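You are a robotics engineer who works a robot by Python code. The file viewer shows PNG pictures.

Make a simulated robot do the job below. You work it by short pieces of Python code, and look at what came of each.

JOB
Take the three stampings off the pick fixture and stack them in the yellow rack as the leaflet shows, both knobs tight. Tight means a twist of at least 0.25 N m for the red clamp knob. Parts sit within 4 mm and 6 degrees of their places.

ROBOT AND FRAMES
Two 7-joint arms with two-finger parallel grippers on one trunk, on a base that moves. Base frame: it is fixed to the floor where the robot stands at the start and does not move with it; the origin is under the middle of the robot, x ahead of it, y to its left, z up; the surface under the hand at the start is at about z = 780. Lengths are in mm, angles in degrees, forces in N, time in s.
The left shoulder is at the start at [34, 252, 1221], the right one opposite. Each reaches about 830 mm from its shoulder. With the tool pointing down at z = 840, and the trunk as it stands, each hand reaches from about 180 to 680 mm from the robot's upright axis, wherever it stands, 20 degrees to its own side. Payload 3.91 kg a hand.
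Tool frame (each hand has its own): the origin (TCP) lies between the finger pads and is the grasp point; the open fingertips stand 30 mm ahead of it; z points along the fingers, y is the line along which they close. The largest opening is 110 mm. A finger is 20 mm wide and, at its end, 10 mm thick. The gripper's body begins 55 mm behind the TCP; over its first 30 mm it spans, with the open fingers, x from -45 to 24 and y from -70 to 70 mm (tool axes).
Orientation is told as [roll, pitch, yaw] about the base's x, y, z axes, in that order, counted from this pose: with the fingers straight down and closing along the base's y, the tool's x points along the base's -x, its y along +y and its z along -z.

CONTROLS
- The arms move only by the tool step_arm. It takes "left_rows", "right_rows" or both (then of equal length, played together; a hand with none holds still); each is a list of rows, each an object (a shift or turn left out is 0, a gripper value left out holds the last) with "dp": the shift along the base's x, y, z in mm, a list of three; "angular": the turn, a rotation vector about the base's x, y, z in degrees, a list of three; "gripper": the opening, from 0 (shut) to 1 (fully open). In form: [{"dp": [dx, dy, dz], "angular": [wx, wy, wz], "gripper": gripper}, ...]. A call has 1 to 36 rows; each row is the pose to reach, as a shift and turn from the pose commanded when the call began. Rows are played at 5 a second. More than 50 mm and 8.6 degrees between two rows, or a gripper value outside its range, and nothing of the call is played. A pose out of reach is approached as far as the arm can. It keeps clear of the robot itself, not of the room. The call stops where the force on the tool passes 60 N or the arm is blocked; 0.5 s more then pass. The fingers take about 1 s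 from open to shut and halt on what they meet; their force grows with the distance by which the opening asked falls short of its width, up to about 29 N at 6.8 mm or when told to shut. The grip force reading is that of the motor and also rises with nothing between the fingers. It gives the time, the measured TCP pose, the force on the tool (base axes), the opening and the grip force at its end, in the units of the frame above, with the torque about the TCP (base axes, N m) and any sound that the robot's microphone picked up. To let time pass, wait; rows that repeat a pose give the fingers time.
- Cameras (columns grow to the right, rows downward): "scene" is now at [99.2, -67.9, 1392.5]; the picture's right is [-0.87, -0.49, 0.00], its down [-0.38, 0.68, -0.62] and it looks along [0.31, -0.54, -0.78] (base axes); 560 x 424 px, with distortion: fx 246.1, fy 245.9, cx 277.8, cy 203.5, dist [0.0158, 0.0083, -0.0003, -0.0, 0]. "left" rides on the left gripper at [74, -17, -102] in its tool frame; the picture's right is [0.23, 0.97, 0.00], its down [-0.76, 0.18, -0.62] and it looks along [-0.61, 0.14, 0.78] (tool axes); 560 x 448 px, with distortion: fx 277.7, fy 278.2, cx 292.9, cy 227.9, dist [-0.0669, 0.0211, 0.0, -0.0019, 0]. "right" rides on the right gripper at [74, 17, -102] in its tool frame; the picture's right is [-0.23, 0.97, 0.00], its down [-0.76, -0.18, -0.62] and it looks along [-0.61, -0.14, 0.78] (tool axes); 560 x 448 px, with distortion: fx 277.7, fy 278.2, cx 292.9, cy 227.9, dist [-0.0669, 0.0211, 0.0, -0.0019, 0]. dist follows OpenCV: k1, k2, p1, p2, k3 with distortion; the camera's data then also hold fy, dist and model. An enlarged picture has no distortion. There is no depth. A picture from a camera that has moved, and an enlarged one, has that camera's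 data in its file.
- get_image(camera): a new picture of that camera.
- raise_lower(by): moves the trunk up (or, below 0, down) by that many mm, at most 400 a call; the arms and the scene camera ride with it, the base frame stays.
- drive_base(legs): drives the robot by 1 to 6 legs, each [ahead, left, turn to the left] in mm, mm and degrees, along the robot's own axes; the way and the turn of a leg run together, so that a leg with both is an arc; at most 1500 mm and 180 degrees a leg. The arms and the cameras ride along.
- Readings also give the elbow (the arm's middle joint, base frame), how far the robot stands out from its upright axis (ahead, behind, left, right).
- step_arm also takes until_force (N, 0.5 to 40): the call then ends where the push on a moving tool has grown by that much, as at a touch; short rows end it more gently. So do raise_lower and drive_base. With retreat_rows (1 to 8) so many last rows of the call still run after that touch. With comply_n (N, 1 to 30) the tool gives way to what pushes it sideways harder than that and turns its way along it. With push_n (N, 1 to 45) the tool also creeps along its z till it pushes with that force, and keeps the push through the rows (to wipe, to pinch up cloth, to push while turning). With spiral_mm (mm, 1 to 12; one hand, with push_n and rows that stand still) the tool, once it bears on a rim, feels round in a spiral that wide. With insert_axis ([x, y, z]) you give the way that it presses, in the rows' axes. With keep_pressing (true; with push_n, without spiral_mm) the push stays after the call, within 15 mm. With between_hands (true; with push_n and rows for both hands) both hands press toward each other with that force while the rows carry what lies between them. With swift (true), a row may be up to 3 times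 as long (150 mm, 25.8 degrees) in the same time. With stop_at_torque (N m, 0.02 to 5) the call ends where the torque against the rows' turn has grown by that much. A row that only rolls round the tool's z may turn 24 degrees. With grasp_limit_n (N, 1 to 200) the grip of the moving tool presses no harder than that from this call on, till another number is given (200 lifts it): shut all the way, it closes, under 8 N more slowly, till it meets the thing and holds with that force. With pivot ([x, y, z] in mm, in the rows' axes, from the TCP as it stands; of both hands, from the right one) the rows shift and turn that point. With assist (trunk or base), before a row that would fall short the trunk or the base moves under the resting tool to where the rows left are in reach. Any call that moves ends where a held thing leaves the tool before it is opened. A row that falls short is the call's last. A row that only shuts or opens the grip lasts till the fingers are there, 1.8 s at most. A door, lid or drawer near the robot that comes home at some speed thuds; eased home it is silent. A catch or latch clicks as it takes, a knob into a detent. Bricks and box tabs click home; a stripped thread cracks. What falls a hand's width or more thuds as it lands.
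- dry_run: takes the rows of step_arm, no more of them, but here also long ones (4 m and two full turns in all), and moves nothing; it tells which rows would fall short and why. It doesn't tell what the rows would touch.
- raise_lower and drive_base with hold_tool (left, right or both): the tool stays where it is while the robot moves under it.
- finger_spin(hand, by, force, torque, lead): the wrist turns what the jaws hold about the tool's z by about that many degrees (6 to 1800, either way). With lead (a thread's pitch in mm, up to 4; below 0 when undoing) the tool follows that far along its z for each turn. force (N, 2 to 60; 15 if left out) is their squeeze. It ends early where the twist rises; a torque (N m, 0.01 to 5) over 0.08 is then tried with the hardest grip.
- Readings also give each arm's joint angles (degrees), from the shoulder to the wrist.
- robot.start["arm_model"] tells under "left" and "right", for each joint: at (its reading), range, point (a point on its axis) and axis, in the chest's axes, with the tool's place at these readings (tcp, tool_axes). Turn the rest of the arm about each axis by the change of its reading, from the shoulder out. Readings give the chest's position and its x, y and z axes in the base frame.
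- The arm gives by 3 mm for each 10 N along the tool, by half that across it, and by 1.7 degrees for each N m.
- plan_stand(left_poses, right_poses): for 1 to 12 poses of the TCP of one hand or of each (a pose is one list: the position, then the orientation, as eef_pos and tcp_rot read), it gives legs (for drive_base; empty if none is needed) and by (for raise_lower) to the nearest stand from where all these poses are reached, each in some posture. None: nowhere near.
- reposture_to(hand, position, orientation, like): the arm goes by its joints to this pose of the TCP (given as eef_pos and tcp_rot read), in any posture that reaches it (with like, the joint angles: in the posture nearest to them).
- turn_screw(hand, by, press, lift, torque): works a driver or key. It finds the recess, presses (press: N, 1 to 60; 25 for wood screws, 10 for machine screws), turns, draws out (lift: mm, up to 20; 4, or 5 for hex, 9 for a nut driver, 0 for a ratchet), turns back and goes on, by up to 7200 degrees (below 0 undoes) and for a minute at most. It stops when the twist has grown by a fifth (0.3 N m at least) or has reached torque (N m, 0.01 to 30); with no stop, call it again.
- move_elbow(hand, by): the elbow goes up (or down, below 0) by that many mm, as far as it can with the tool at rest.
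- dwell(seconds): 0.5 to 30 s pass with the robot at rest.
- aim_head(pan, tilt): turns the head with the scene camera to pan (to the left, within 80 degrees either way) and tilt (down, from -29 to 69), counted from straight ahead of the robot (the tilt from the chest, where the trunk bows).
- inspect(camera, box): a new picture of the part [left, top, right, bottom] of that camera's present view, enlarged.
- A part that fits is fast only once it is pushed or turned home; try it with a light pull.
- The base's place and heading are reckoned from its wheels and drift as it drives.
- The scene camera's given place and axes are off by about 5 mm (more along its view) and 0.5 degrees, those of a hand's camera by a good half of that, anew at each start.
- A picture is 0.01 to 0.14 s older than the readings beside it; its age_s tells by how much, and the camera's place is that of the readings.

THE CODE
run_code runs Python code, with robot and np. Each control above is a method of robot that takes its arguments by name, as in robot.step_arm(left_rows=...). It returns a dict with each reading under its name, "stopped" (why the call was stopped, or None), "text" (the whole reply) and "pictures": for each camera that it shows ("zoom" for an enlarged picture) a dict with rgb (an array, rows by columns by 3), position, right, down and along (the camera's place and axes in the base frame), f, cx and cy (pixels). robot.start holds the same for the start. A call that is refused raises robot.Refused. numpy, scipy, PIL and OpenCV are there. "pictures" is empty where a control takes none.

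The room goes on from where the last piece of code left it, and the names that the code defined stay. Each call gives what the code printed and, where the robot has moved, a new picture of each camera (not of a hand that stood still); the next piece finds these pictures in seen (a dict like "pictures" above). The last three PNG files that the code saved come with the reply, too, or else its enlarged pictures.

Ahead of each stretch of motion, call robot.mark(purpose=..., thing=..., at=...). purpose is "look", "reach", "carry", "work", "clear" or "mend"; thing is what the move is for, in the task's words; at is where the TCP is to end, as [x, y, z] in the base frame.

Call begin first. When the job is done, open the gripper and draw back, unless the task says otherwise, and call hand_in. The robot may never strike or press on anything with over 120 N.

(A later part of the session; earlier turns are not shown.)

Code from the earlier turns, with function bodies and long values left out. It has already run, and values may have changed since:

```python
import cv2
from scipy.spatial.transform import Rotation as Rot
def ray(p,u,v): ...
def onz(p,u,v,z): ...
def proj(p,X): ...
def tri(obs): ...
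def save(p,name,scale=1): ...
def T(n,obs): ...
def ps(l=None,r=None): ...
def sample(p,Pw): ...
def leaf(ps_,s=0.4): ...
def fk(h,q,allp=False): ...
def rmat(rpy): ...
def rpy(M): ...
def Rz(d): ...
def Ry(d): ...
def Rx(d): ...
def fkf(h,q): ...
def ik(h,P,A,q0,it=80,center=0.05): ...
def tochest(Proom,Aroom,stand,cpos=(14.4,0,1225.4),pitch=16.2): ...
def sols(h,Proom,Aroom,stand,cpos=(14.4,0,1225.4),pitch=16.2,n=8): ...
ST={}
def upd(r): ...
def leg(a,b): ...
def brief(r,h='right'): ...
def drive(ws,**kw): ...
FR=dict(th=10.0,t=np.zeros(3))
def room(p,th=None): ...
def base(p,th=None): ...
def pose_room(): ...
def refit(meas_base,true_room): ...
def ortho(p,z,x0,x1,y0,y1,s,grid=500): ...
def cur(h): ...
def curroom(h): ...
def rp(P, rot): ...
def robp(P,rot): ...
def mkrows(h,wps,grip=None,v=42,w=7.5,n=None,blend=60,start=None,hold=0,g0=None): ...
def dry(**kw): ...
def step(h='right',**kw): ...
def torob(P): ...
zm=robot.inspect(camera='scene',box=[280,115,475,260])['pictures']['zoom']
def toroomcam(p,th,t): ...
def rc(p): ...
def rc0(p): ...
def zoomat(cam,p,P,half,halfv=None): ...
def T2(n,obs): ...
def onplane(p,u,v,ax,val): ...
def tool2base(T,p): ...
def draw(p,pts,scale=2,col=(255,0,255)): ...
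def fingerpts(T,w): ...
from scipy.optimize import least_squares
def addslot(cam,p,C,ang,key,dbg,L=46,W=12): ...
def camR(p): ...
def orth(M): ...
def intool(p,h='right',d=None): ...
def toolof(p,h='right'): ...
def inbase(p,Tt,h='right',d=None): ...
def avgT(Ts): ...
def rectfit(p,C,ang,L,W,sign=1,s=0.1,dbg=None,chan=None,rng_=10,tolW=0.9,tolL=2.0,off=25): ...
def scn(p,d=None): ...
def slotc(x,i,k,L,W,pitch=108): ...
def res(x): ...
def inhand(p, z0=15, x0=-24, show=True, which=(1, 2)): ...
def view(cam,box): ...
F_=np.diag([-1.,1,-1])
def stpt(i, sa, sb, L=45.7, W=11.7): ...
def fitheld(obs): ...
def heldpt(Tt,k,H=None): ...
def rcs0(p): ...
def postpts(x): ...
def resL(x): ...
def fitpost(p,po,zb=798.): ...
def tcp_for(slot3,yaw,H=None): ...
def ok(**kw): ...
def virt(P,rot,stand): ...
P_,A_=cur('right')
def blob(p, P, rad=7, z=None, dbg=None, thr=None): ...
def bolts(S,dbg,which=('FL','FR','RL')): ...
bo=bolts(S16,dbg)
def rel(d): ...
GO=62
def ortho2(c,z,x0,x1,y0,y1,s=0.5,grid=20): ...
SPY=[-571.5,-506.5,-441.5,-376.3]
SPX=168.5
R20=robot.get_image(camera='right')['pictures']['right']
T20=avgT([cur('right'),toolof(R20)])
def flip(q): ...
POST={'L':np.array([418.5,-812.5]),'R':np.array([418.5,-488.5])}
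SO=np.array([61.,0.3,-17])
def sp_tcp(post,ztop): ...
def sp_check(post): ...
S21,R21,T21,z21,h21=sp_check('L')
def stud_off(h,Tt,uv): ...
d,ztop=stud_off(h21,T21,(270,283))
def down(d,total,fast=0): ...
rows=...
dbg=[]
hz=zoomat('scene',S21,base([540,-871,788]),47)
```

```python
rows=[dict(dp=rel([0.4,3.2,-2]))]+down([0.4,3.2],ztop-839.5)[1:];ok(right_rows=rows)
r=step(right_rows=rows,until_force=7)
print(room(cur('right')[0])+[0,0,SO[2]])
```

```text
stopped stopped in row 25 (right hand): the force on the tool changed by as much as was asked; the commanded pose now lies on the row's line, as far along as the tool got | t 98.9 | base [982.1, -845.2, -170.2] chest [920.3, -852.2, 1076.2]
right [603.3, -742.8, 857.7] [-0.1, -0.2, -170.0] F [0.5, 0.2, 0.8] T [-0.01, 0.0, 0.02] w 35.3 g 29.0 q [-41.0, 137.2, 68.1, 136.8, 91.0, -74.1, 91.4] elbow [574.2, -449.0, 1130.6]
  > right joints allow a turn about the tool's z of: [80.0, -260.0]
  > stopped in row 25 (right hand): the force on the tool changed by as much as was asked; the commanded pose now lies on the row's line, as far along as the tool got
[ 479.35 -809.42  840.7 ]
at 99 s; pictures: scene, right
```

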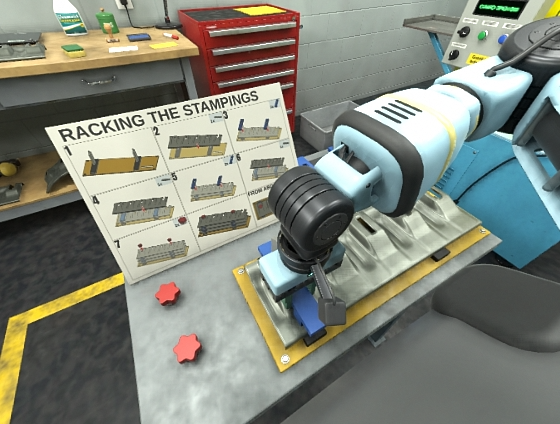

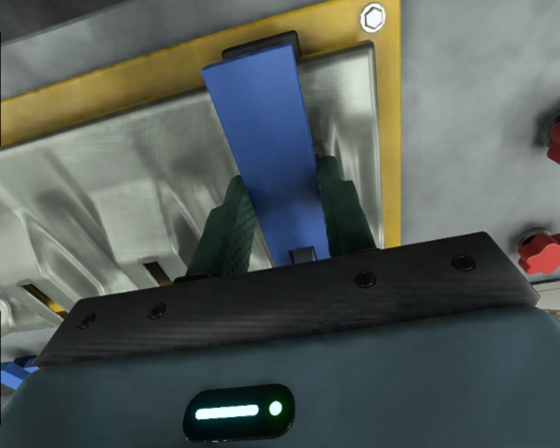

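```python
robot.mark(purpose='clear',thing='first spacer',at=list(base([479,-809,905])))
r=step(right_rows=[dict(gripper=54/110)])
P,rr=curroom('right')
rows=mkrows('right',[rp([P[0]+2,P[1],910],[0,0,180]),rp([400,-620,930],[0,0,180]),rp([SPX+GO+8,SPY[3]-3,895],[0,0,180]),rp([SPX+GO,SPY[3],858],[0,0,180])],v=42,blend=45)
print(len(rows));ok(right_rows=rows)
robot.mark(purpose='reach',thing='second spacer',at=list(base([SPX+GO,SPY[3],828])))
r=step(right_rows=rows)
def sp_look():
    Rr=robot.get_image(camera='right')['pictures']['right'];Tt=avgT([cur('right'),toolof(Rr)])
    hz=view('right',[170,0,420,290]);print(room(Tt[0]),rpy(Rz(-FR['th'])@Tt[1]))
    return Rr,Tt,hz
def sp_meas(hz,Tt,ztop=810.5):
    c=rc(inbase(hz,Tt));P=room(Tt[0]);s=0.1
    xs=np.arange(P[0]-30,P[0]+85,s);ys=np.arange(P[1]-30,P[1]+30,s)
    im=sample(c,np.stack([*np.meshgrid(xs,ys,indexing='ij'),np.full((len(xs),len(ys)),ztop)],-1)).astype(float)
    b=im[...,2]-im[...,0];b=cv2.GaussianBlur(b,(0,0),2)
    out=[]
    for x0 in(25,50):
        pr=np.gradient(b[np.abs(xs-P[0]-x0)<5].mean(0));m=ys<P[1]-8;l=ys[m][pr[m].argmax()];m=ys>P[1]+8;r_=ys[m][pr[m].argmin()];out.append((l,r_))
    pr=np.gradient(b[:,np.abs(ys-np.mean(out))<8].mean(1));xf=xs[pr.argmin()]
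    print('edges',np.array(out).ravel(),'front',xf)
    save(ortho2(c,ztop,P[0]-70,P[0]+80,P[1]-60,P[1]+60,0.25,10),'a.png')
    return xf,np.mean(out)
R22,T22,hz=sp_look();xf,yc=sp_meas(hz,T22)
```

```text
stopped None | t 99.4 | base [982.1, -845.2, -170.2] chest [920.3, -852.2, 1076.2]
right [602.3, -743.5, 857.3] [-0.1, -0.2, -170.0] F [-0.6, -0.4, -0.2] T [-0.02, 0.01, 0.02] w 54.1 g 0.0 q [-40.9, 137.0, 68.0, 136.9, 91.0, -74.1, 91.4] elbow [573.2, -446.9, 1132.4]
  > right joints allow a turn about the tool's z of: [80.0, -260.0]
17
stopped None | t 103.3 | base [982.1, -845.2, -170.2] chest [921.1, -850.5, 1076.9]
right [282.2, -357.6, 858.3] [0.1, 0.1, -170.2] F [0.6, -0.3, -1.0] T [-0.04, 0.0, -0.02] w 54.1 g 0.0 q [-52.7, 132.0, 66.9, 33.1, 108.1, -82.9, -16.7] elbow [584.8, -425.2, 1077.7]
  > right joints allow a turn about the tool's z of: [190.0, -150.0]
[ 229.96 -374.56  858.98] [  0.03   0.11 179.95]
edges [-383.36 -346.66 -393.66 -345.66] front 266.86489061814075
at 103 s; pictures: scene, right, a.png
```

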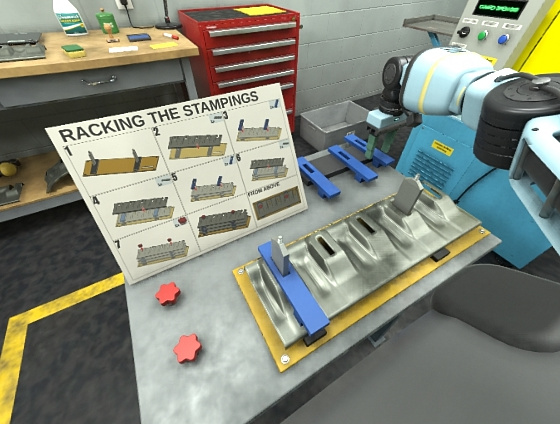

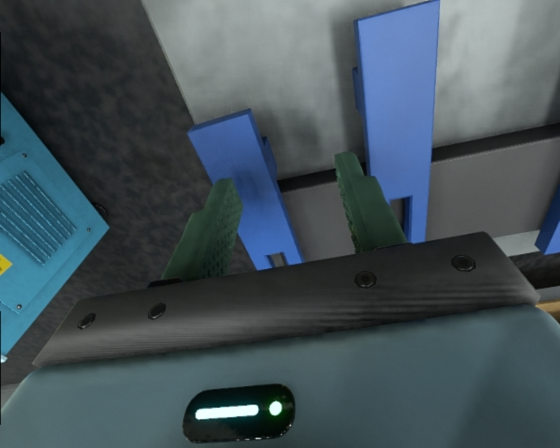

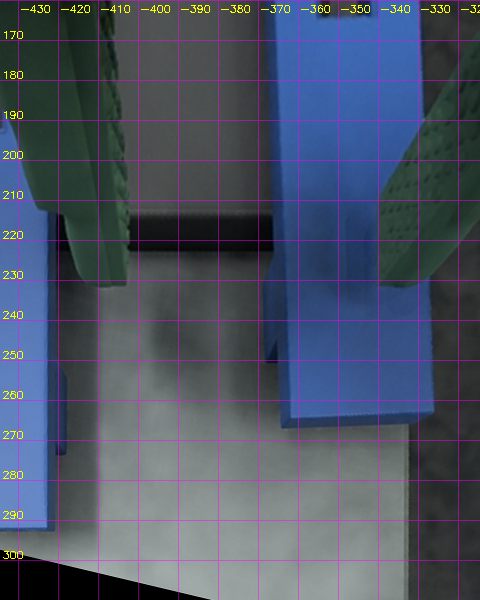

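```python
print(r['text'])
for row in rows: print(P+Rz(-FR['th'])@np.array(row['dp']),row['angular'])
S22=robot.get_image(camera='scene')['pictures']['scene']
z=view('scene',[320,110,414,190]);save(z,'a.png',2)
save(np.hstack([cv2.resize(R20['rgb'],None,fx=1,fy=1),cv2.resize(R21['rgb'][260:380,0:150],(560,448),interpolation=cv2.INTER_CUBIC)]),'b.png')
save(ortho2(rc(scn(S21)),811,60,340,-620,-280,0.5,20),'c.png')
```

```text
time: 103.3
left_eef_pos: [702.4, -1300.0, 1060.5]
left_tcp_rot: [0.0, 0.2, 130.1]
left_wrist_force: [-0.2, -0.3, -0.3]
left_torque: [0.01, -0.01, -0.01]
left_width: 109.9
left_grip_force: 0.1
left_joint angles: [156.0, 82.0, -90.5, 121.9, 113.1, -115.1, -14.8]
left_elbow: [942.2, -1433.0, 1110.2]
right_eef_pos: [282.2, -357.6, 858.3]
right_tcp_rot: [0.1, 0.1, -170.2]
right_wrist_force: [0.6, -0.3, -1.0]
right_torque: [-0.04, 0.0, -0.02]
right_width: 54.1
right_grip_force: 0.0
right_joint angles: [-52.7, 132.0, 66.9, 33.1, 108.1, -82.9, -16.7]
right_elbow: [584.8, -425.2, 1077.7]
right joints allow a turn about the tool's z of: [190.0, -150.0]
trunk travel left (down, up): [-329.0, 186.0]
robot x, y, heading: [982.1, -845.2, -170.2]
stands out: [650.0, 311.0, 645.0, 653.0]
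chest position: [921.1, -850.5, 1076.9]
chest axes: [[-0.8355, -0.1456, -0.5299], [0.1717, -0.9851, 0.0], [-0.522, -0.091, 0.8481]]
head pan, tilt: [-30.0, 45.0]
[ 478.76 -809.94  870.78] [-0.016, -0.055, -0.03]
[ 478.37 -806.73  896.63] [-0.056, -0.188, -0.105]
[ 468.52 -782.27  912.05] [-0.064, -0.214, -0.119]
[ 452.89 -745.19  916.82] [-0.064, -0.214, -0.119]
[ 437.96 -709.84  920.54] [-0.064, -0.214, -0.119]
[ 423.02 -674.49  924.26] [-0.064, -0.214, -0.119]
[ 407.56 -639.44  927.28] [-0.064, -0.214, -0.119]
[ 389.54 -605.82  926.98] [-0.064, -0.214, -0.119]
[ 368.9  -573.65  923.26] [-0.064, -0.214, -0.119]
[ 347.58 -541.87  918.64] [-0.064, -0.214, -0.119]
[ 326.25 -510.09  914.02] [-0.064, -0.214, -0.119]
[ 304.93 -478.3   909.4 ] [-0.064, -0.214, -0.119]
[ 283.6  -446.52  904.77] [-0.064, -0.214, -0.119]
[ 261.84 -414.09  900.04] [-0.064, -0.214, -0.119]
[ 240.22 -383.66  888.29] [-0.064, -0.214, -0.119]
[ 232.93 -377.22  869.27] [-0.064, -0.214, -0.119]
[ 230.5  -376.31  858.  ] [-0.064, -0.214, -0.119]
at 103 s; pictures: a.png, b.png, c.png
```

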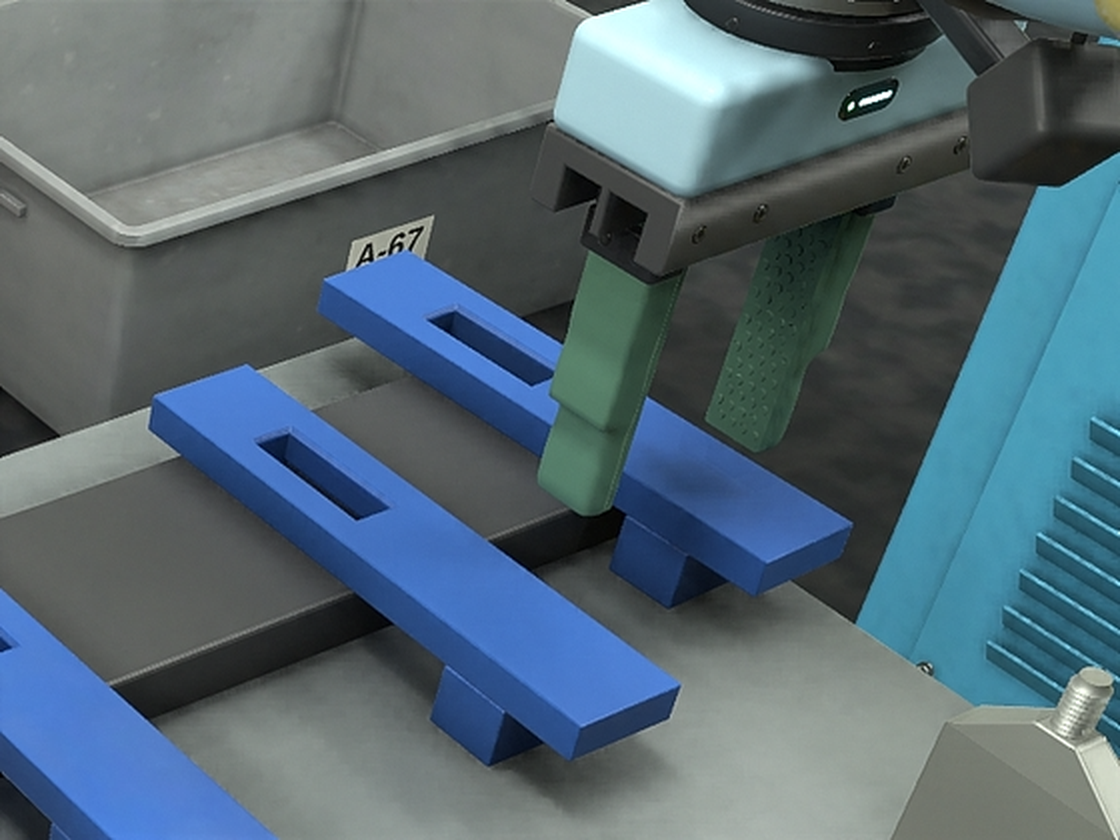

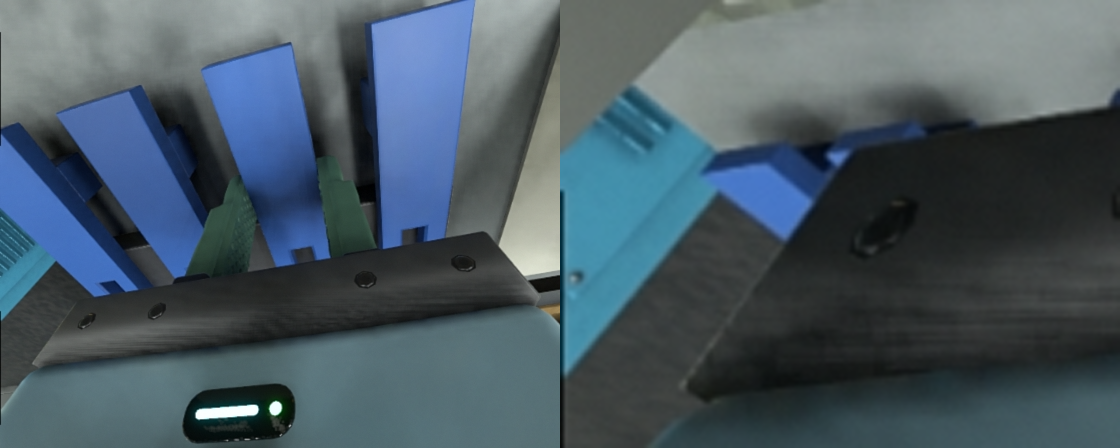

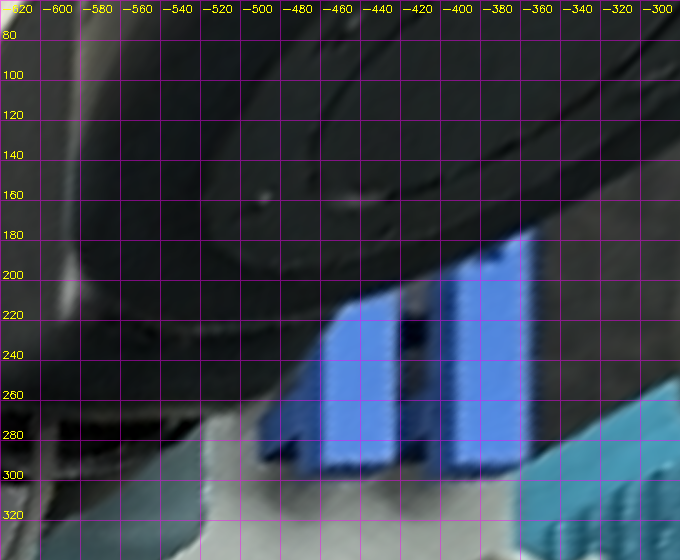

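```python
def tip_pose(tip,pitch,yaw):
    A=rmat([0,pitch,yaw]);return rp(np.array(tip,float)-30*A[:,2],[0,pitch,yaw])
rows=mkrows('right',[tip_pose([221,-345.8,824],-15,182)],start=T22,v=20,w=5)
ok(right_rows=rows)
robot.mark(purpose='mend',thing='second spacer',at=list(tip_pose([221,-345.8,800],-15,182)[0]))
r=step(right_rows=rows)
def sp_meas(hz,Tt,ztop=810.5,xref=None,show=True):
    c=rc(inbase(hz,Tt));P=room(Tt[0]+30*Tt[1][:,2]);s=0.1
    xs=np.arange(P[0]-90,P[0]+85,s);ys=np.arange(P[1]-32,P[1]+32,s)
    im=sample(c,np.stack([*np.meshgrid(xs,ys,indexing='ij'),np.full((len(xs),len(ys)),ztop)],-1)).astype(float)
    b=cv2.GaussianBlur(np.minimum(im[...,2]-im[...,0],im[...,2]-50),(0,0),2)
    if show: save(ortho2(c,ztop,P[0]-110,P[0]+80,P[1]-50,P[1]+50,0.2,10),'a.png')
R23,T23,hz=sp_look();sp_meas(hz,T23)
```

```text
stopped None | t 105.0 | base [982.1, -845.2, -170.2] chest [921.2, -850.5, 1076.9]
right [279.1, -328.8, 853.9] [-0.1, -14.8, -168.2] F [0.4, -0.4, 0.7] T [-0.02, 0.02, 0.01] w 54.1 g 0.0 q [-51.1, 119.6, 68.8, 48.6, 106.8, -66.7, -16.4] elbow [629.0, -365.7, 1078.4]
  > right joints allow a turn about the tool's z of: [190.0, -150.0]
[ 230.83 -345.95  853.99] [  -0.04  -14.8  -178.07]
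at 105 s; pictures: scene, right, a.png
```

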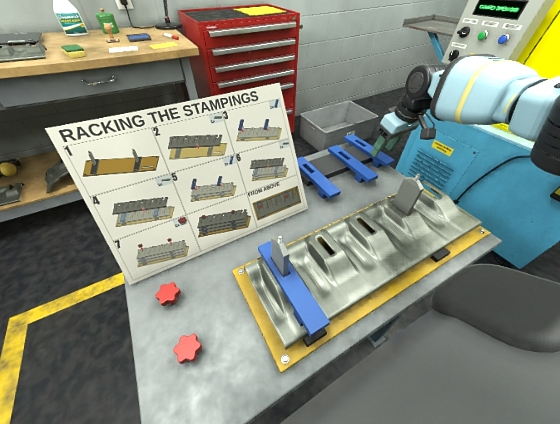

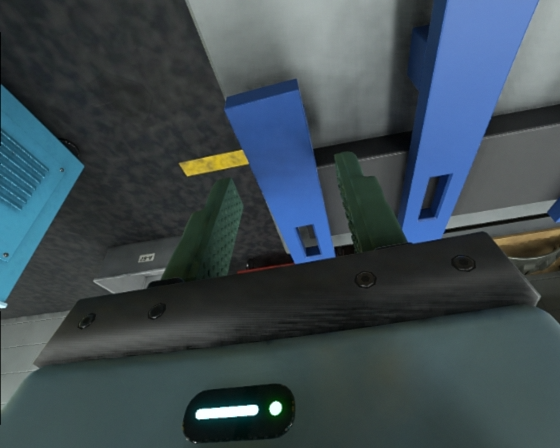

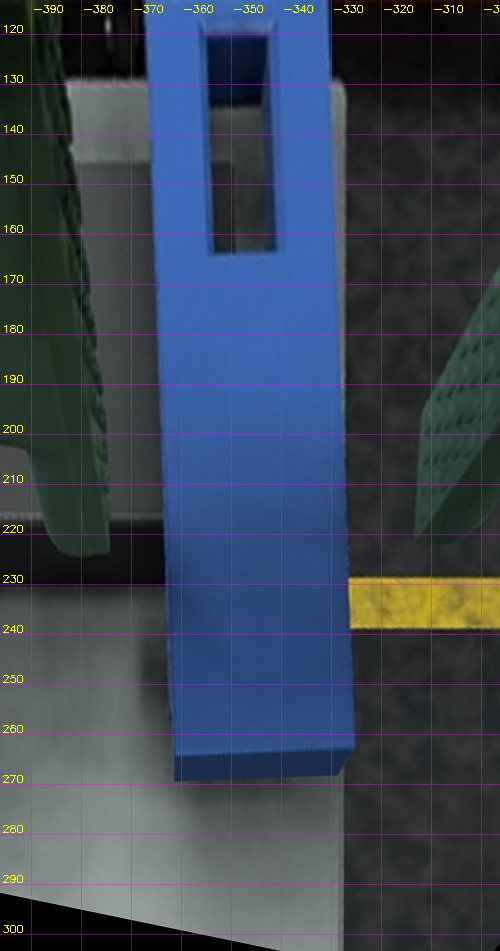

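```python
rows=mkrows('right',[tip_pose([221,-345.0,800],-15,182.1)],start=T23,v=12)
ok(right_rows=rows);robot.mark(purpose='reach',thing='second spacer',at=list(tip_pose([221,-345,800],-15,182)[0]))
r=step(right_rows=rows)
r=step(right_rows=[dict(gripper=0)])
R24,T24,hz=sp_look();sp_meas(hz,T24)
```

```text
stopped None | t 106.4 | base [982.1, -845.2, -170.2] chest [921.1, -850.5, 1076.9]
right [276.8, -329.3, 825.1] [-0.1, -14.8, -168.2] F [-0.5, 0.8, -0.7] T [-0.01, 0.0, -0.01] w 54.1 g 0.0 q [-54.7, 120.9, 68.8, 46.3, 108.7, -63.9, -18.0] elbow [621.6, -373.4, 1067.8]
  > right joints allow a turn about the tool's z of: [190.0, -150.0]
stopped None | t 107.2 | base [982.1, -845.2, -170.2] chest [921.1, -850.5, 1076.9]
right [276.7, -327.5, 826.9] [-0.3, -15.1, -168.1] F [0.7, 0.3, 0.0] T [0.01, -0.04, 0.0] w 35.9 g 29.1 q [-54.6, 120.6, 68.7, 46.9, 108.4, -63.4, -17.7] elbow [625.7, -369.6, 1066.7]
  > right joints allow a turn about the tool's z of: [190.0, -150.0]
[ 229.41 -344.33  827.37] [  -0.3   -15.09 -177.98]
at 107 s; pictures: scene, right, a.png
```

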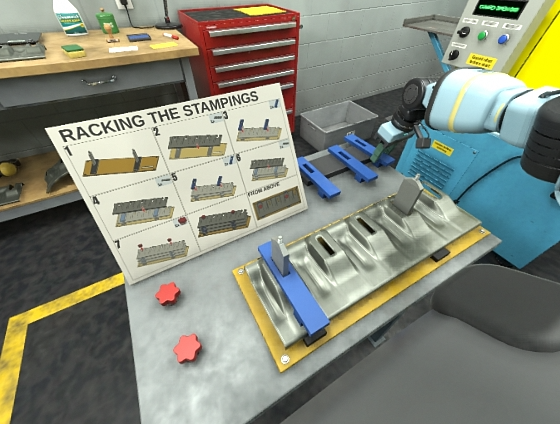

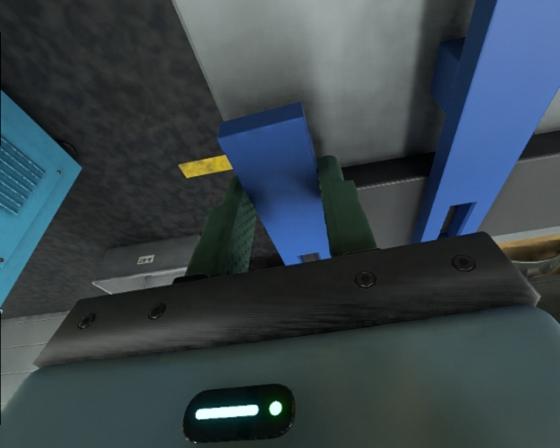

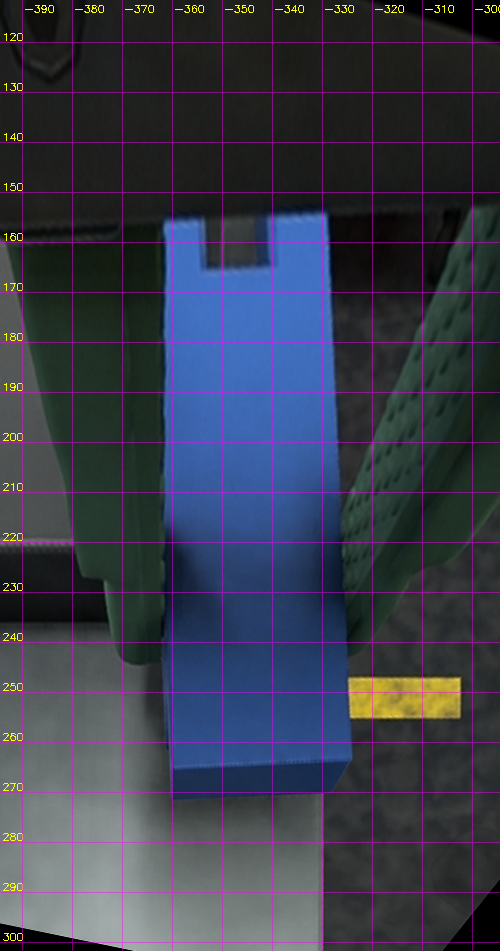

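```python
def setrel(Tt,Pobj,yaw):
    Po,Ao=base(Pobj),Rz(FR['th']+yaw);return (Tt[1].T@(Po-Tt[0]),Tt[1].T@Ao)
def tool_for(REL,Pobj,yaw=180):
    A=Rz(FR['th']+yaw)@REL[1].T;return base(Pobj)-A@REL[0],A
def obj_of(Tt,REL): return room(Tt[0]+Tt[1]@REL[0]),Rot.from_matrix(Rz(-FR['th'])@Tt[1]@REL[1]).as_euler('xyz',degrees=True)
REL=setrel(T24,[141.3,-347.4,810.5],182.3)
rows=mkrows('right',[tool_for(REL,[160,-352,900],182),tool_for(REL,[300,-420,972]),tool_for(REL,[418.5,-488,968]),tool_for(REL,[418.5,-488,941])],start=T24,v=40,blend=40)
print(len(rows));ok(right_rows=rows)
robot.mark(purpose='carry',thing='second spacer',at=list(tool_for(REL,[418.5,-488,840])[0]))
r=step(right_rows=rows)
def sp_check():
    S=robot.get_image(camera='scene')['pictures']['scene'];Rr=robot.get_image(camera='right')['pictures']['right'];Tt=avgT([cur('right'),toolof(Rr)])
    c,e=obj_of(Tt,REL);print('slot by arm',c,e)
    z=zoomat('scene',S,base(c)-[0,0,15],47);h=view('right',[255,205,355,285])
    save(z,'a.png',2);save(h,'b.png');return S,Rr,Tt,z,h
S25,R25,T25,z25,h25=sp_check()
```

```text
13
stopped None | t 110.3 | base [982.1, -845.2, -170.2] chest [921.9, -852.8, 1075.7]
right [574.0, -419.5, 957.6] [0.0, -14.8, -170.5] F [-0.3, 0.5, -0.6] T [-0.02, -0.02, -0.02] w 35.9 g 29.1 q [-18.6, 70.8, 75.9, 131.4, 90.0, -102.1, 23.5] elbow [859.7, -277.5, 1006.5]
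  > right joints allow a turn about the tool's z of: [140.0, -190.0]
slot by arm [ 417.25 -484.41  941.46] [   0.3     0.29 -179.99]
at 110 s; pictures: scene, right, a.png, b.png
```

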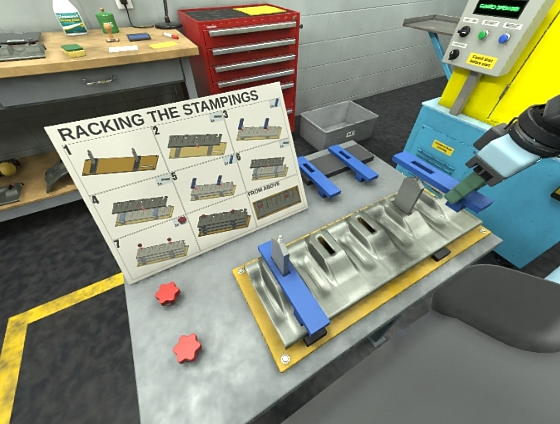

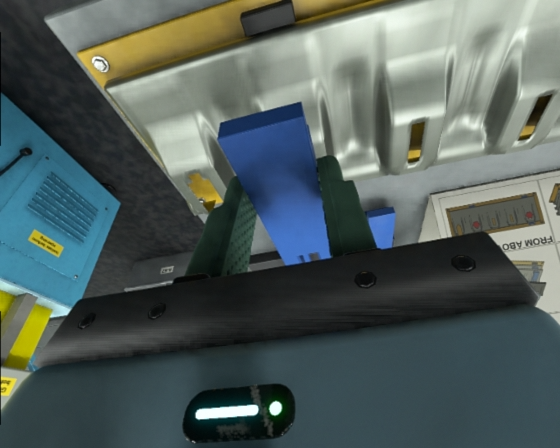

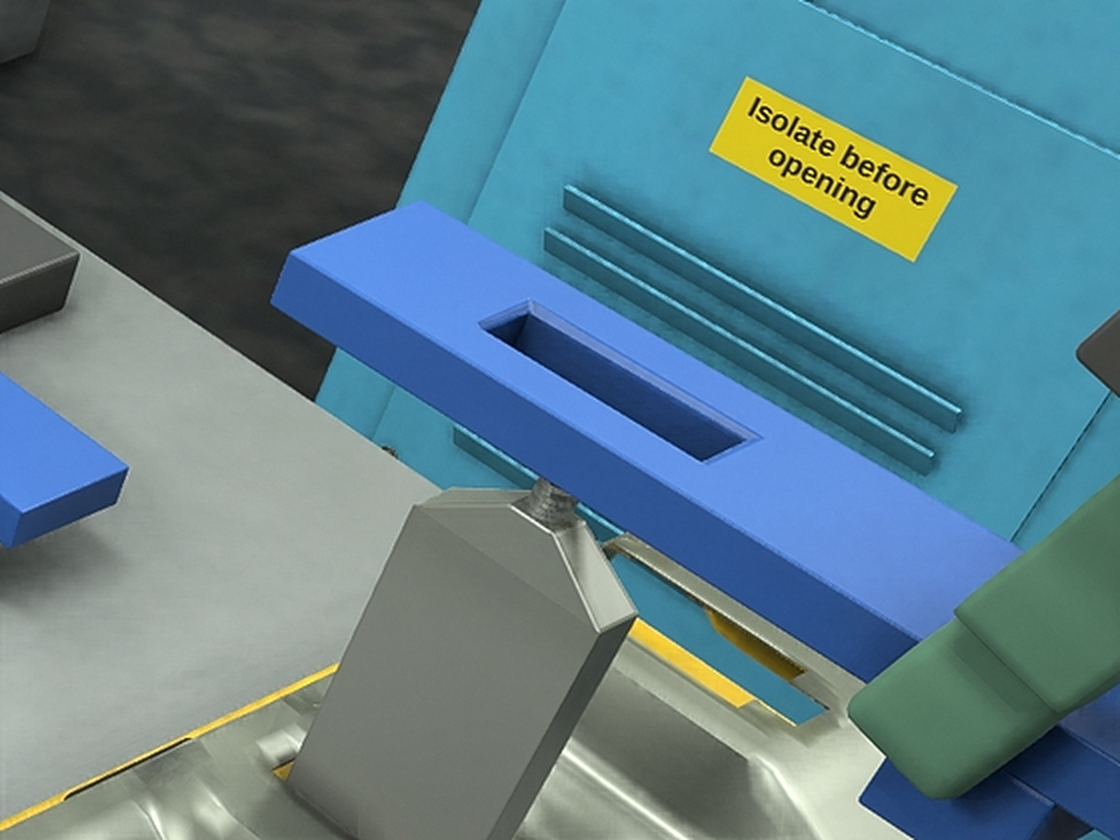

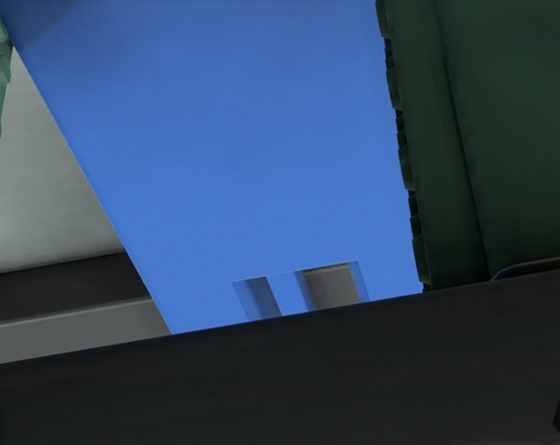

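```python
dbg=[]
hz=zoomat('right',R25,base([417,-596,827]),47);s3=room(rectfit(inbase(hz,T25),base([417,-596,827]),FR['th'],45.7,11.7,dbg=dbg,chan=(0,0,1)).mean(0));print('slot3',s3,'-> post',s3+[0,108,0])
hz=zoomat('right',R25,base([417,-704,827]),47);s2=room(rectfit(inbase(hz,T25),base([417,-704,827]),FR['th'],45.7,11.7,dbg=dbg,chan=(0,0,1)).mean(0));print('slot2',s2)
hz=zoomat('right',R25,base([540,-347,788]),47);print('FR',room(blob(inbase(hz,T25),base([540,-347,788]))))
xp=fitpost(z25,dict(sFL=(598,632),sFR=(638,614),sRL=(415,506),sRR=(447,490)) ) if False else None
cz=rc(scn(z25))
sh=[onz(cz,u/2,v/2,901) for u,v in[(598,632),(638,614),(415,506),(447,490)]];print('post shoulders',sh,np.mean(sh,0))
so=[onz(cz,u/2,v/2,941.4) for u,v in[(478,324),(530,299),(764,437),(708,463)]];print('slot',so,np.mean(so,0))
```

```text
slot3 [ 415.5 -596.   827. ] -> post [ 415.5 -488.   827. ]
slot2 [ 415.5  -704.55  827.  ]
FR [ 540.28 -343.32  788.  ]
post shoulders [array([ 440.12, -492.94,  901.  ]), array([ 440.45, -482.38,  901.  ]), array([ 398.71, -492.46,  901.  ]), array([ 398.4 , -483.19,  901.  ])] [ 419.42 -487.74  901.  ]
slot [array([ 395.62, -493.36,  941.4 ]), array([ 395.02, -478.66,  941.4 ]), array([ 442.78, -477.99,  941.4 ]), array([ 442.7 , -492.68,  941.4 ])] [ 419.03 -485.67  941.4 ]
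at 110 s; pictures: 208_zoom.png, 209_zoom.png, 210_zoom.png
```

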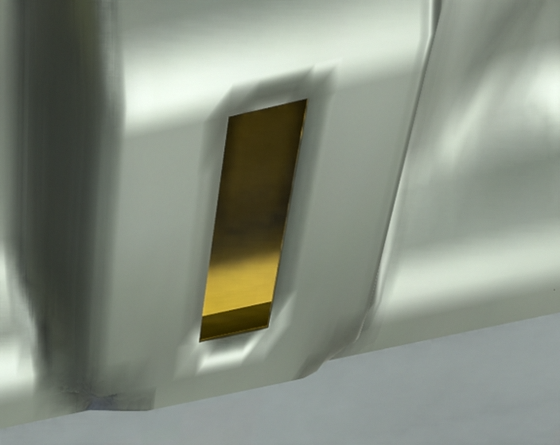

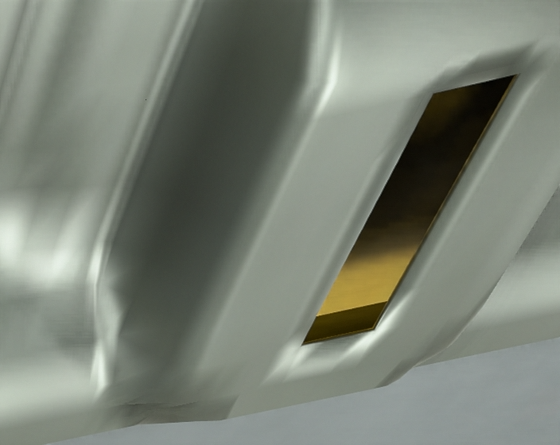

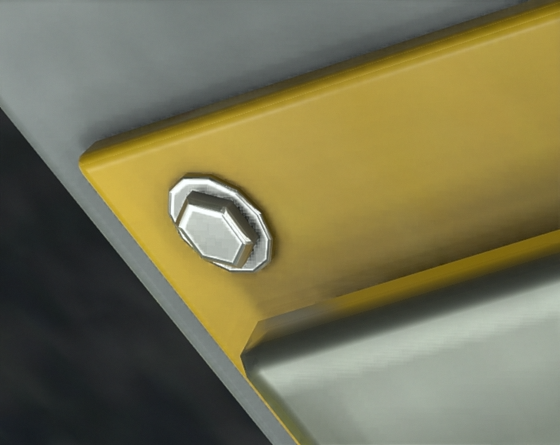

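```python
def down(d,total):
    zs=list(np.arange(7,total-8,5.))+[total-7,total-4,total-2,total,total+2,total+4]
    return [dict(dp=rel([d[0],d[1],-z])) for z in [2]+zs]
rows=down([-0.2,-2.2],941.4-840);ok(right_rows=rows)
r=step(right_rows=rows,until_force=7)
print(obj_of(cur('right'),REL))
```

```text
stopped stopped in row 8 (right hand): the force on the tool changed by as much as was asked; the commanded pose now lies on the row's line, as far along as the tool got | t 112.5 | base [982.0, -845.2, -170.2] chest [921.9, -852.7, 1075.7]
right [573.3, -423.4, 929.2] [0.0, -14.8, -170.6] F [-0.4, 0.4, -2.2] T [-0.01, -0.03, -0.01] w 35.9 g 28.5 q [-20.0, 68.9, 71.7, 133.1, 86.2, -98.0, 23.4] elbow [873.3, -280.1, 1000.0]
  > right joints allow a turn about the tool's z of: [150.0, -190.0]
  > stopped in row 8 (right hand): the force on the tool changed by as much as was asked; the commanded pose now lies on the row's line, as far along as the tool got
(array([ 416.53, -489.03,  911.88]), array([  0.29,   0.29, 179.87]))
at 112 s; pictures: scene, right
```

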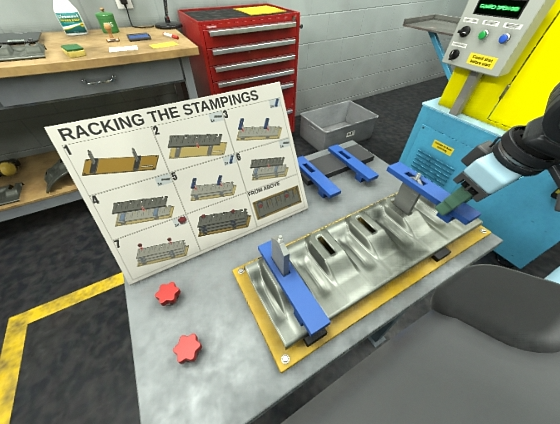

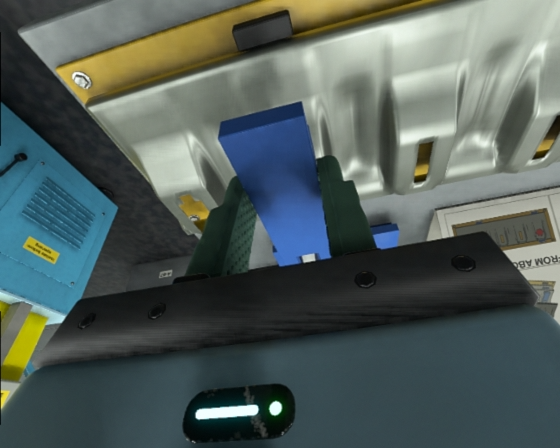

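```python
S26,R26,T26,z26,h26=sp_check()
```

```text
slot by arm [ 416.16 -489.54  912.45] [  0.22   0.29 179.96]
at 112 s; pictures: a.png, b.png
```

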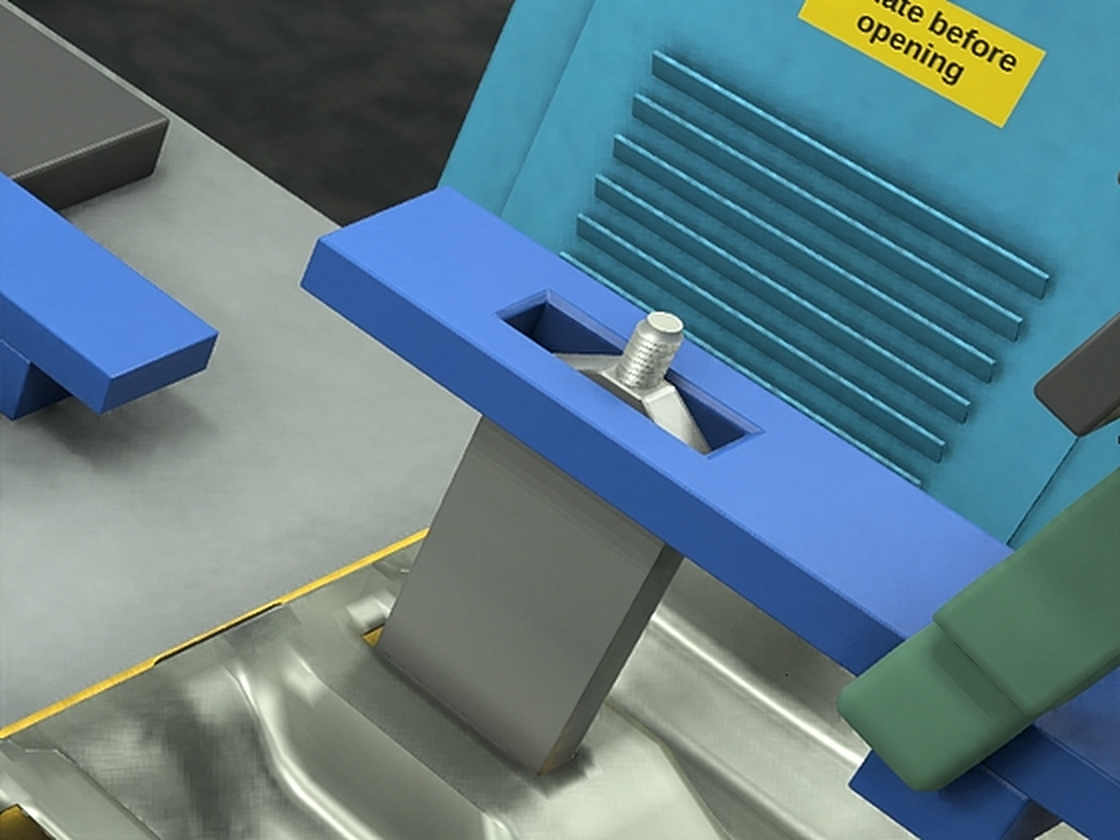

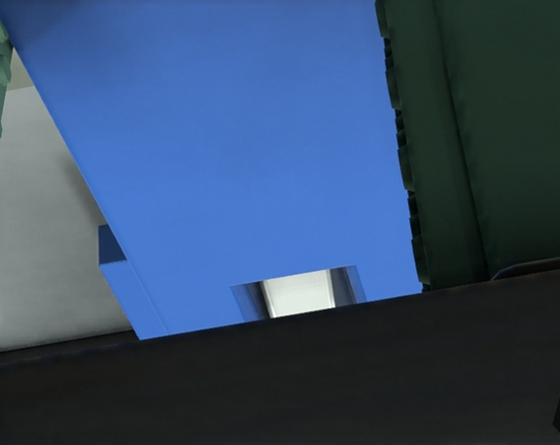

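```python
cz=rc(scn(z26))
so=[onz(cz,u/2,v/2,912.7) for u,v in[(497,315),(549,289),(766,432),(710,458)]];print('slot',np.mean(so,0))
print('stud',onz(cz,665/2,322/2,925),'flat corners',onz(cz,640/2,402/2,912),onz(cz,672/2,388/2,912))
ch=rc(inbase(h26,T26))
print([onz(ch,u,v,z) for u,v,z in[(231,286,912.7),(357,264,912.7),(271,315,909),(335,306,909),(262,283,906),(330,270,906)]])
```

```text
slot [ 417.99 -488.05  912.7 ]
stud [ 419.69 -487.24  925.  ] flat corners [ 424.62 -492.52  912.  ] [ 424.84 -484.05  912.  ]
[array([ 438.92, -481.85,  912.7 ]), array([ 438.96, -497.52,  912.7 ]), array([ 424.01, -484.15,  909.  ]), array([ 423.54, -492.61,  909.  ]), array([ 427.39, -483.88,  906.  ]), array([ 427.69, -492.98,  906.  ])]
at 112 s; pictures: none, as the robot has not moved
```

```python
rows=[dict(dp=rel([1.6,1.0,0]))]+down([1.6,1.0],912.5-840);ok(right_rows=rows)
r=step(right_rows=rows,until_force=7)
print(obj_of(cur('right'),REL))
```

```text
stopped stopped in row 20 (right hand): the force on the tool changed by as much as was asked; the commanded pose now lies on the row's line, as far along as the tool got | t 117.1 | base [982.1, -845.2, -170.2] chest [921.9, -852.8, 1075.7]
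right [575.6, -424.4, 857.8] [-0.3, -14.8, -170.7] F [-0.1, -0.1, 0.5] T [0.01, 0.0, -0.01] w 35.9 g 28.7 q [-23.5, 64.7, 60.6, 134.2, 75.7, -87.8, 21.8] elbow [894.6, -286.8, 984.9]
  > right joints allow a turn about the tool's z of: [150.0, -190.0]
  > stopped in row 20 (right hand): the force on the tool changed by as much as was asked; the commanded pose now lies on the row's line, as far along as the tool got
(array([ 418.63, -490.05,  840.48]), array([  0.  ,   0.29, 179.69]))
at 117 s; pictures: scene, right
```

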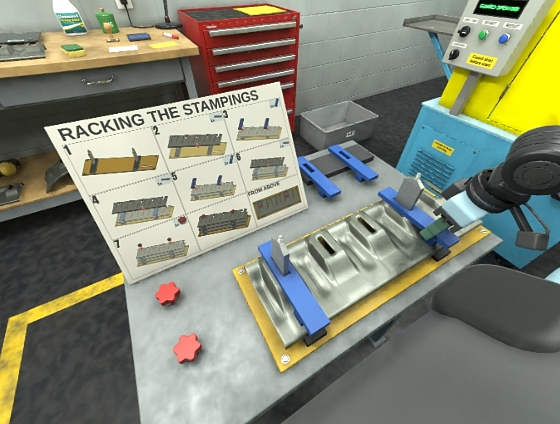

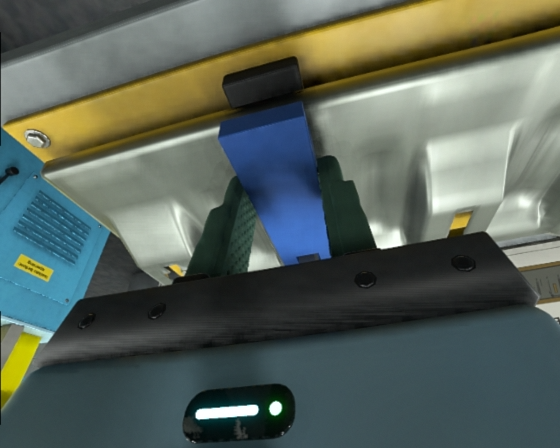

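```python
for k,(u,v,X,Y) in dict(R=(1045,265,1346,-137),M=(938,97,1329,78),L=(843,5,1309,291)).items():
    o,d=ray(A_,u/2,v/2);t=((np.array([X,Y])-o[:2])@d[:2])/(d[:2]@d[:2]);print('rod top',k,o+t*d)
robot.mark(purpose='clear',thing='second spacer',at=list(base([440,-620,1000])))
r=step(right_rows=[dict(gripper=58/110)])
P,rr=curroom('right')
rows=mkrows('right',[rp(P+[5,0,85],[0,-10,180]),rp([440,-630,990],[0,0,172])],v=40,blend=45)
for k,row in enumerate(rows): row['gripper']=58/110 if k<2 else 78/110
ok(right_rows=rows);r=step(right_rows=rows)
```

```text
Traceback (most recent call last):
  File "code70", line 3, in <module>
    o,d=ray(A_,u/2,v/2);t=((np.array([X,Y])-o[:2])@d[:2])/(d[:2]@d[:2]);print('rod top',k,o+t*d)
        ~~~^^^^^^^^^^^^
  File "code2", line 6, in ray
    K=np.array([[p['f'],0,p['cx']],[0,p.get('fy',p['f']),p['cy']],[0,0,1.]])
                 ~^^^^^
IndexError: only integers, slices (`:`), ellipsis (`...`), numpy.newaxis (`None`) and integer or boolean arrays are valid indices
at 117 s; pictures: none, as the robot has not moved
```

```python
czm=toroomcam(zm,9.21,np.array([11.3,6.5,0]))
for k,(u,v,X,Y) in dict(R=(1045,265,1346,-137),M=(938,97,1329,78),L=(843,5,1309,291)).items():
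    o,d=ray(czm,u/2,v/2);t=((np.array([X,Y])-o[:2])@d[:2])/(d[:2]@d[:2]);print('rod top',k,o+t*d)
robot.mark(purpose='clear',thing='second spacer',at=list(base([440,-630,990])))
r=step(right_rows=[dict(gripper=58/110)])
P,rr=curroom('right')
rows=mkrows('right',[rp(P+[5,0,85],[0,-10,180]),rp([440,-630,990],[0,0,172])],v=40,blend=45)
for k,row in enumerate(rows): row['gripper']=58/110 if k<2 else 78/110
ok(right_rows=rows);r=step(right_rows=rows)
```

```text
rod top R [1347.59 -137.57  939.73]
rod top M [1331.58   77.31  953.67]
rod top L [1306.66  291.47  950.4 ]
stopped None | t 117.6 | base [982.1, -845.2, -170.2] chest [921.9, -852.8, 1075.7]
right [575.7, -424.1, 857.7] [0.3, -15.0, -170.3] F [-0.5, 0.2, 0.0] T [0.01, -0.02, -0.03] w 57.5 g 0.1 q [-23.4, 64.3, 60.7, 134.0, 76.1, -87.5, 20.8] elbow [895.4, -285.4, 982.2]
  > right joints allow a turn about the tool's z of: [150.0, -190.0]
stopped None | t 119.8 | base [982.1, -845.2, -170.2] chest [921.7, -851.4, 1076.8]
right [534.6, -572.3, 990.9] [-0.5, -0.2, -177.9] F [0.5, 0.4, -0.4] T [0.02, -0.02, 0.02] w 77.4 g 0.1 q [-21.0, 107.3, 70.4, 125.5, 107.3, -97.0, 59.8] elbow [703.2, -321.1, 1135.7]
  > right joints allow a turn about the tool's z of: [110.0, -230.0]
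at 120 s; pictures: scene, right
```

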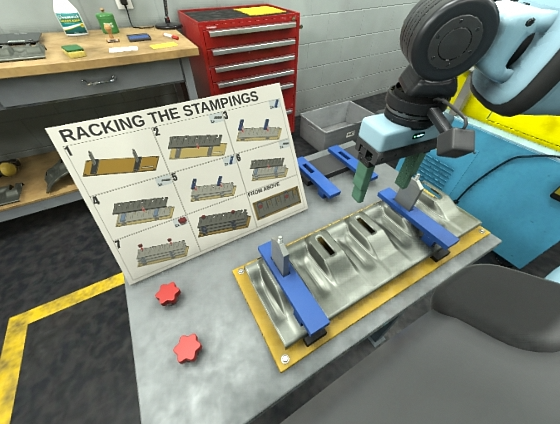

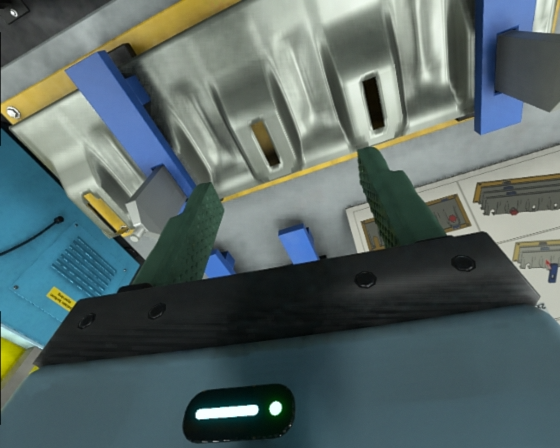

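```python
robot.mark(purpose='reach',thing='second stamping',at=list(base([1113,41,781])))
r=drive([(875,-595,103)])
r=upd(robot.aim_head(pan=-25,tilt=42))
```

```text
[[221.9, -348.0, -76.92]]
stopped None | t 123.6 | base [952.1, -466.5, 111.3] chest [933.0, -411.9, 1077.2]
left [448.4, -287.0, 1058.9] [0.0, 0.2, 51.6] F [-0.6, 0.5, -0.1] T [0.02, -0.04, 0.0] w 109.9 g 0.1 q [156.0, 82.0, -90.5, 121.8, 113.1, -115.2, -14.8] elbow [363.3, -544.5, 1109.5]
right [1127.8, 23.5, 988.2] [-0.3, -0.2, 103.3] F [-0.2, -0.1, 0.2] T [0.03, -0.01, 0.01] w 77.4 g 0.1 q [-21.0, 107.2, 70.3, 125.4, 107.3, -96.9, 59.8] elbow [1411.3, -94.5, 1131.9]
  > cut short: leg 1
room [ 870.39 -597.07  101.42]
at 125 s; pictures: scene, right, left
```

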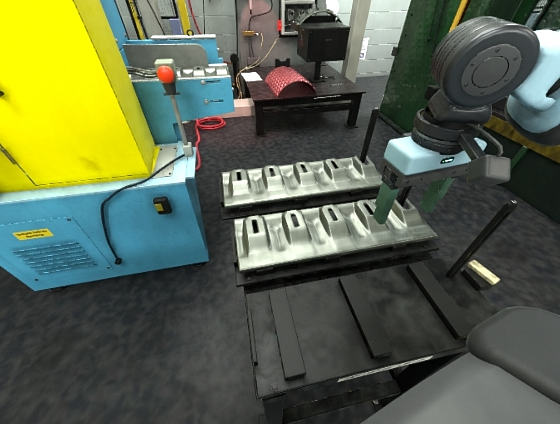

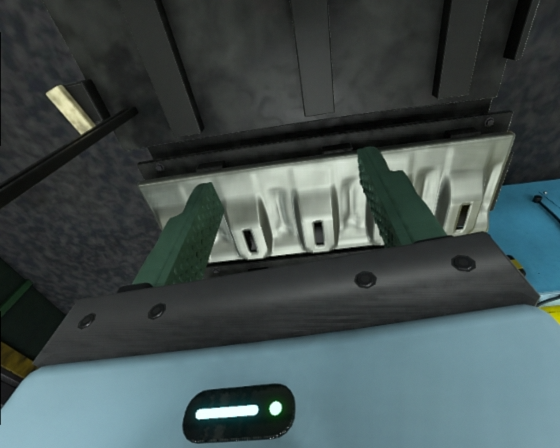

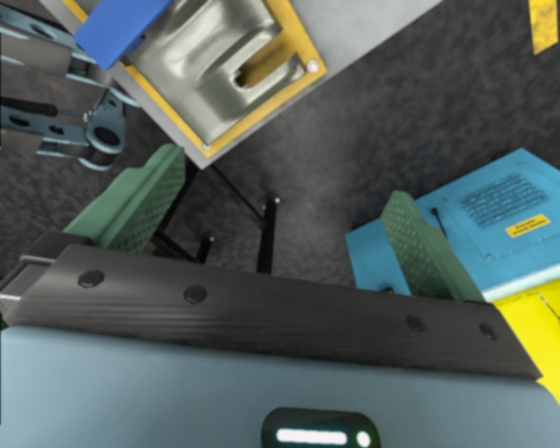

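```python
def grab(h='right'):
    Rr=robot.get_image(camera=h)['pictures'][h];return Rr,avgT([cur(h),toolof(Rr,h)])
def slots(Rr,Tt,c3,yaw,idx,half=47,rng_=10):
    dbg=[];obs=[]
    for i in idx:
        C=base(np.array(c3)+Rz(yaw)@[0,-108*(i-3),0]);hz=zoomat('right',Rr,C,half);c=inbase(hz,Tt)
        cs=rectfit(c,C,FR['th']+yaw,45.7,11.7,dbg=dbg,rng_=rng_);uv=proj(c,cs)
        obs+=[(c,uv[k],(i,(-1,-1,1,1)[k],(-1,1,-1,1)[k])) for k in range(4)]
    f=lambda x:np.concatenate([proj(c,x[:3]+Rz(x[3])@stpt(*k))[0]-uv for c,uv,k in obs])
    o=least_squares(f,np.r_[base(c3),FR['th']+yaw],loss='soft_l1');save(np.hstack(dbg),'a.png')
    print('slot3',room(o.x[:3]),'yaw %.2f'%(o.x[3]-FR['th']),'rms %.2f'%np.sqrt(np.mean(o.fun**2)));return room(o.x[:3]),o.x[3]-FR['th']
R27,T27=grab()
c0=room(onz(inbase(R27,T27),319,232,766));print(c0,room(onz(inbase(R27,T27),463,216,766)))
cM,yM=slots(R27,T27,c0,90,(1,3,4))
```

```text
[1119.81   53.97  766.  ] [904.02  59.68 766.  ]
slot3 [1120.26   57.61  766.15] yaw 88.77 rms 0.36
at 125 s; pictures: a.png
```

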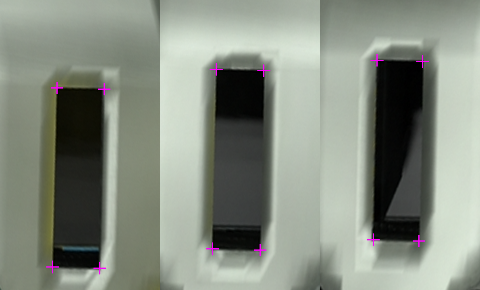

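```python
def gpose(c,y,dz=0,back=0): return rp(np.array(c)+Rz(y)@[-24-back,0,14+dz],[0,0,y])
rows=mkrows('right',[gpose(cM,yM,110,15),gpose(cM,yM,42)],start=T27,v=40,grip=76/110)
ok(right_rows=rows);r=step(right_rows=rows);print(room(ST['right_elbow']))
R28,T28=grab();cM,yM=slots(R28,T28,cM,yM,(2,3),65)
```

```text
stopped None | t 127.3 | base [952.3, -466.2, 111.3] chest [932.0, -411.6, 1076.8]
right [1089.7, 198.8, 820.5] [0.0, 0.1, 98.4] F [-0.7, -0.1, -0.8] T [-0.02, 0.02, 0.0] w 75.7 g 0.0 q [-46.1, 128.6, 62.4, 85.6, 99.2, -72.7, 43.9] elbow [1304.4, -3.7, 1099.2]
  > right joints allow a turn about the tool's z of: [130.0, -210.0]
[1296.88 -201.59 1099.2 ]
slot3 [1120.63   57.86  766.31] yaw 88.52 rms 0.65
at 127 s; pictures: scene, right, a.png
```

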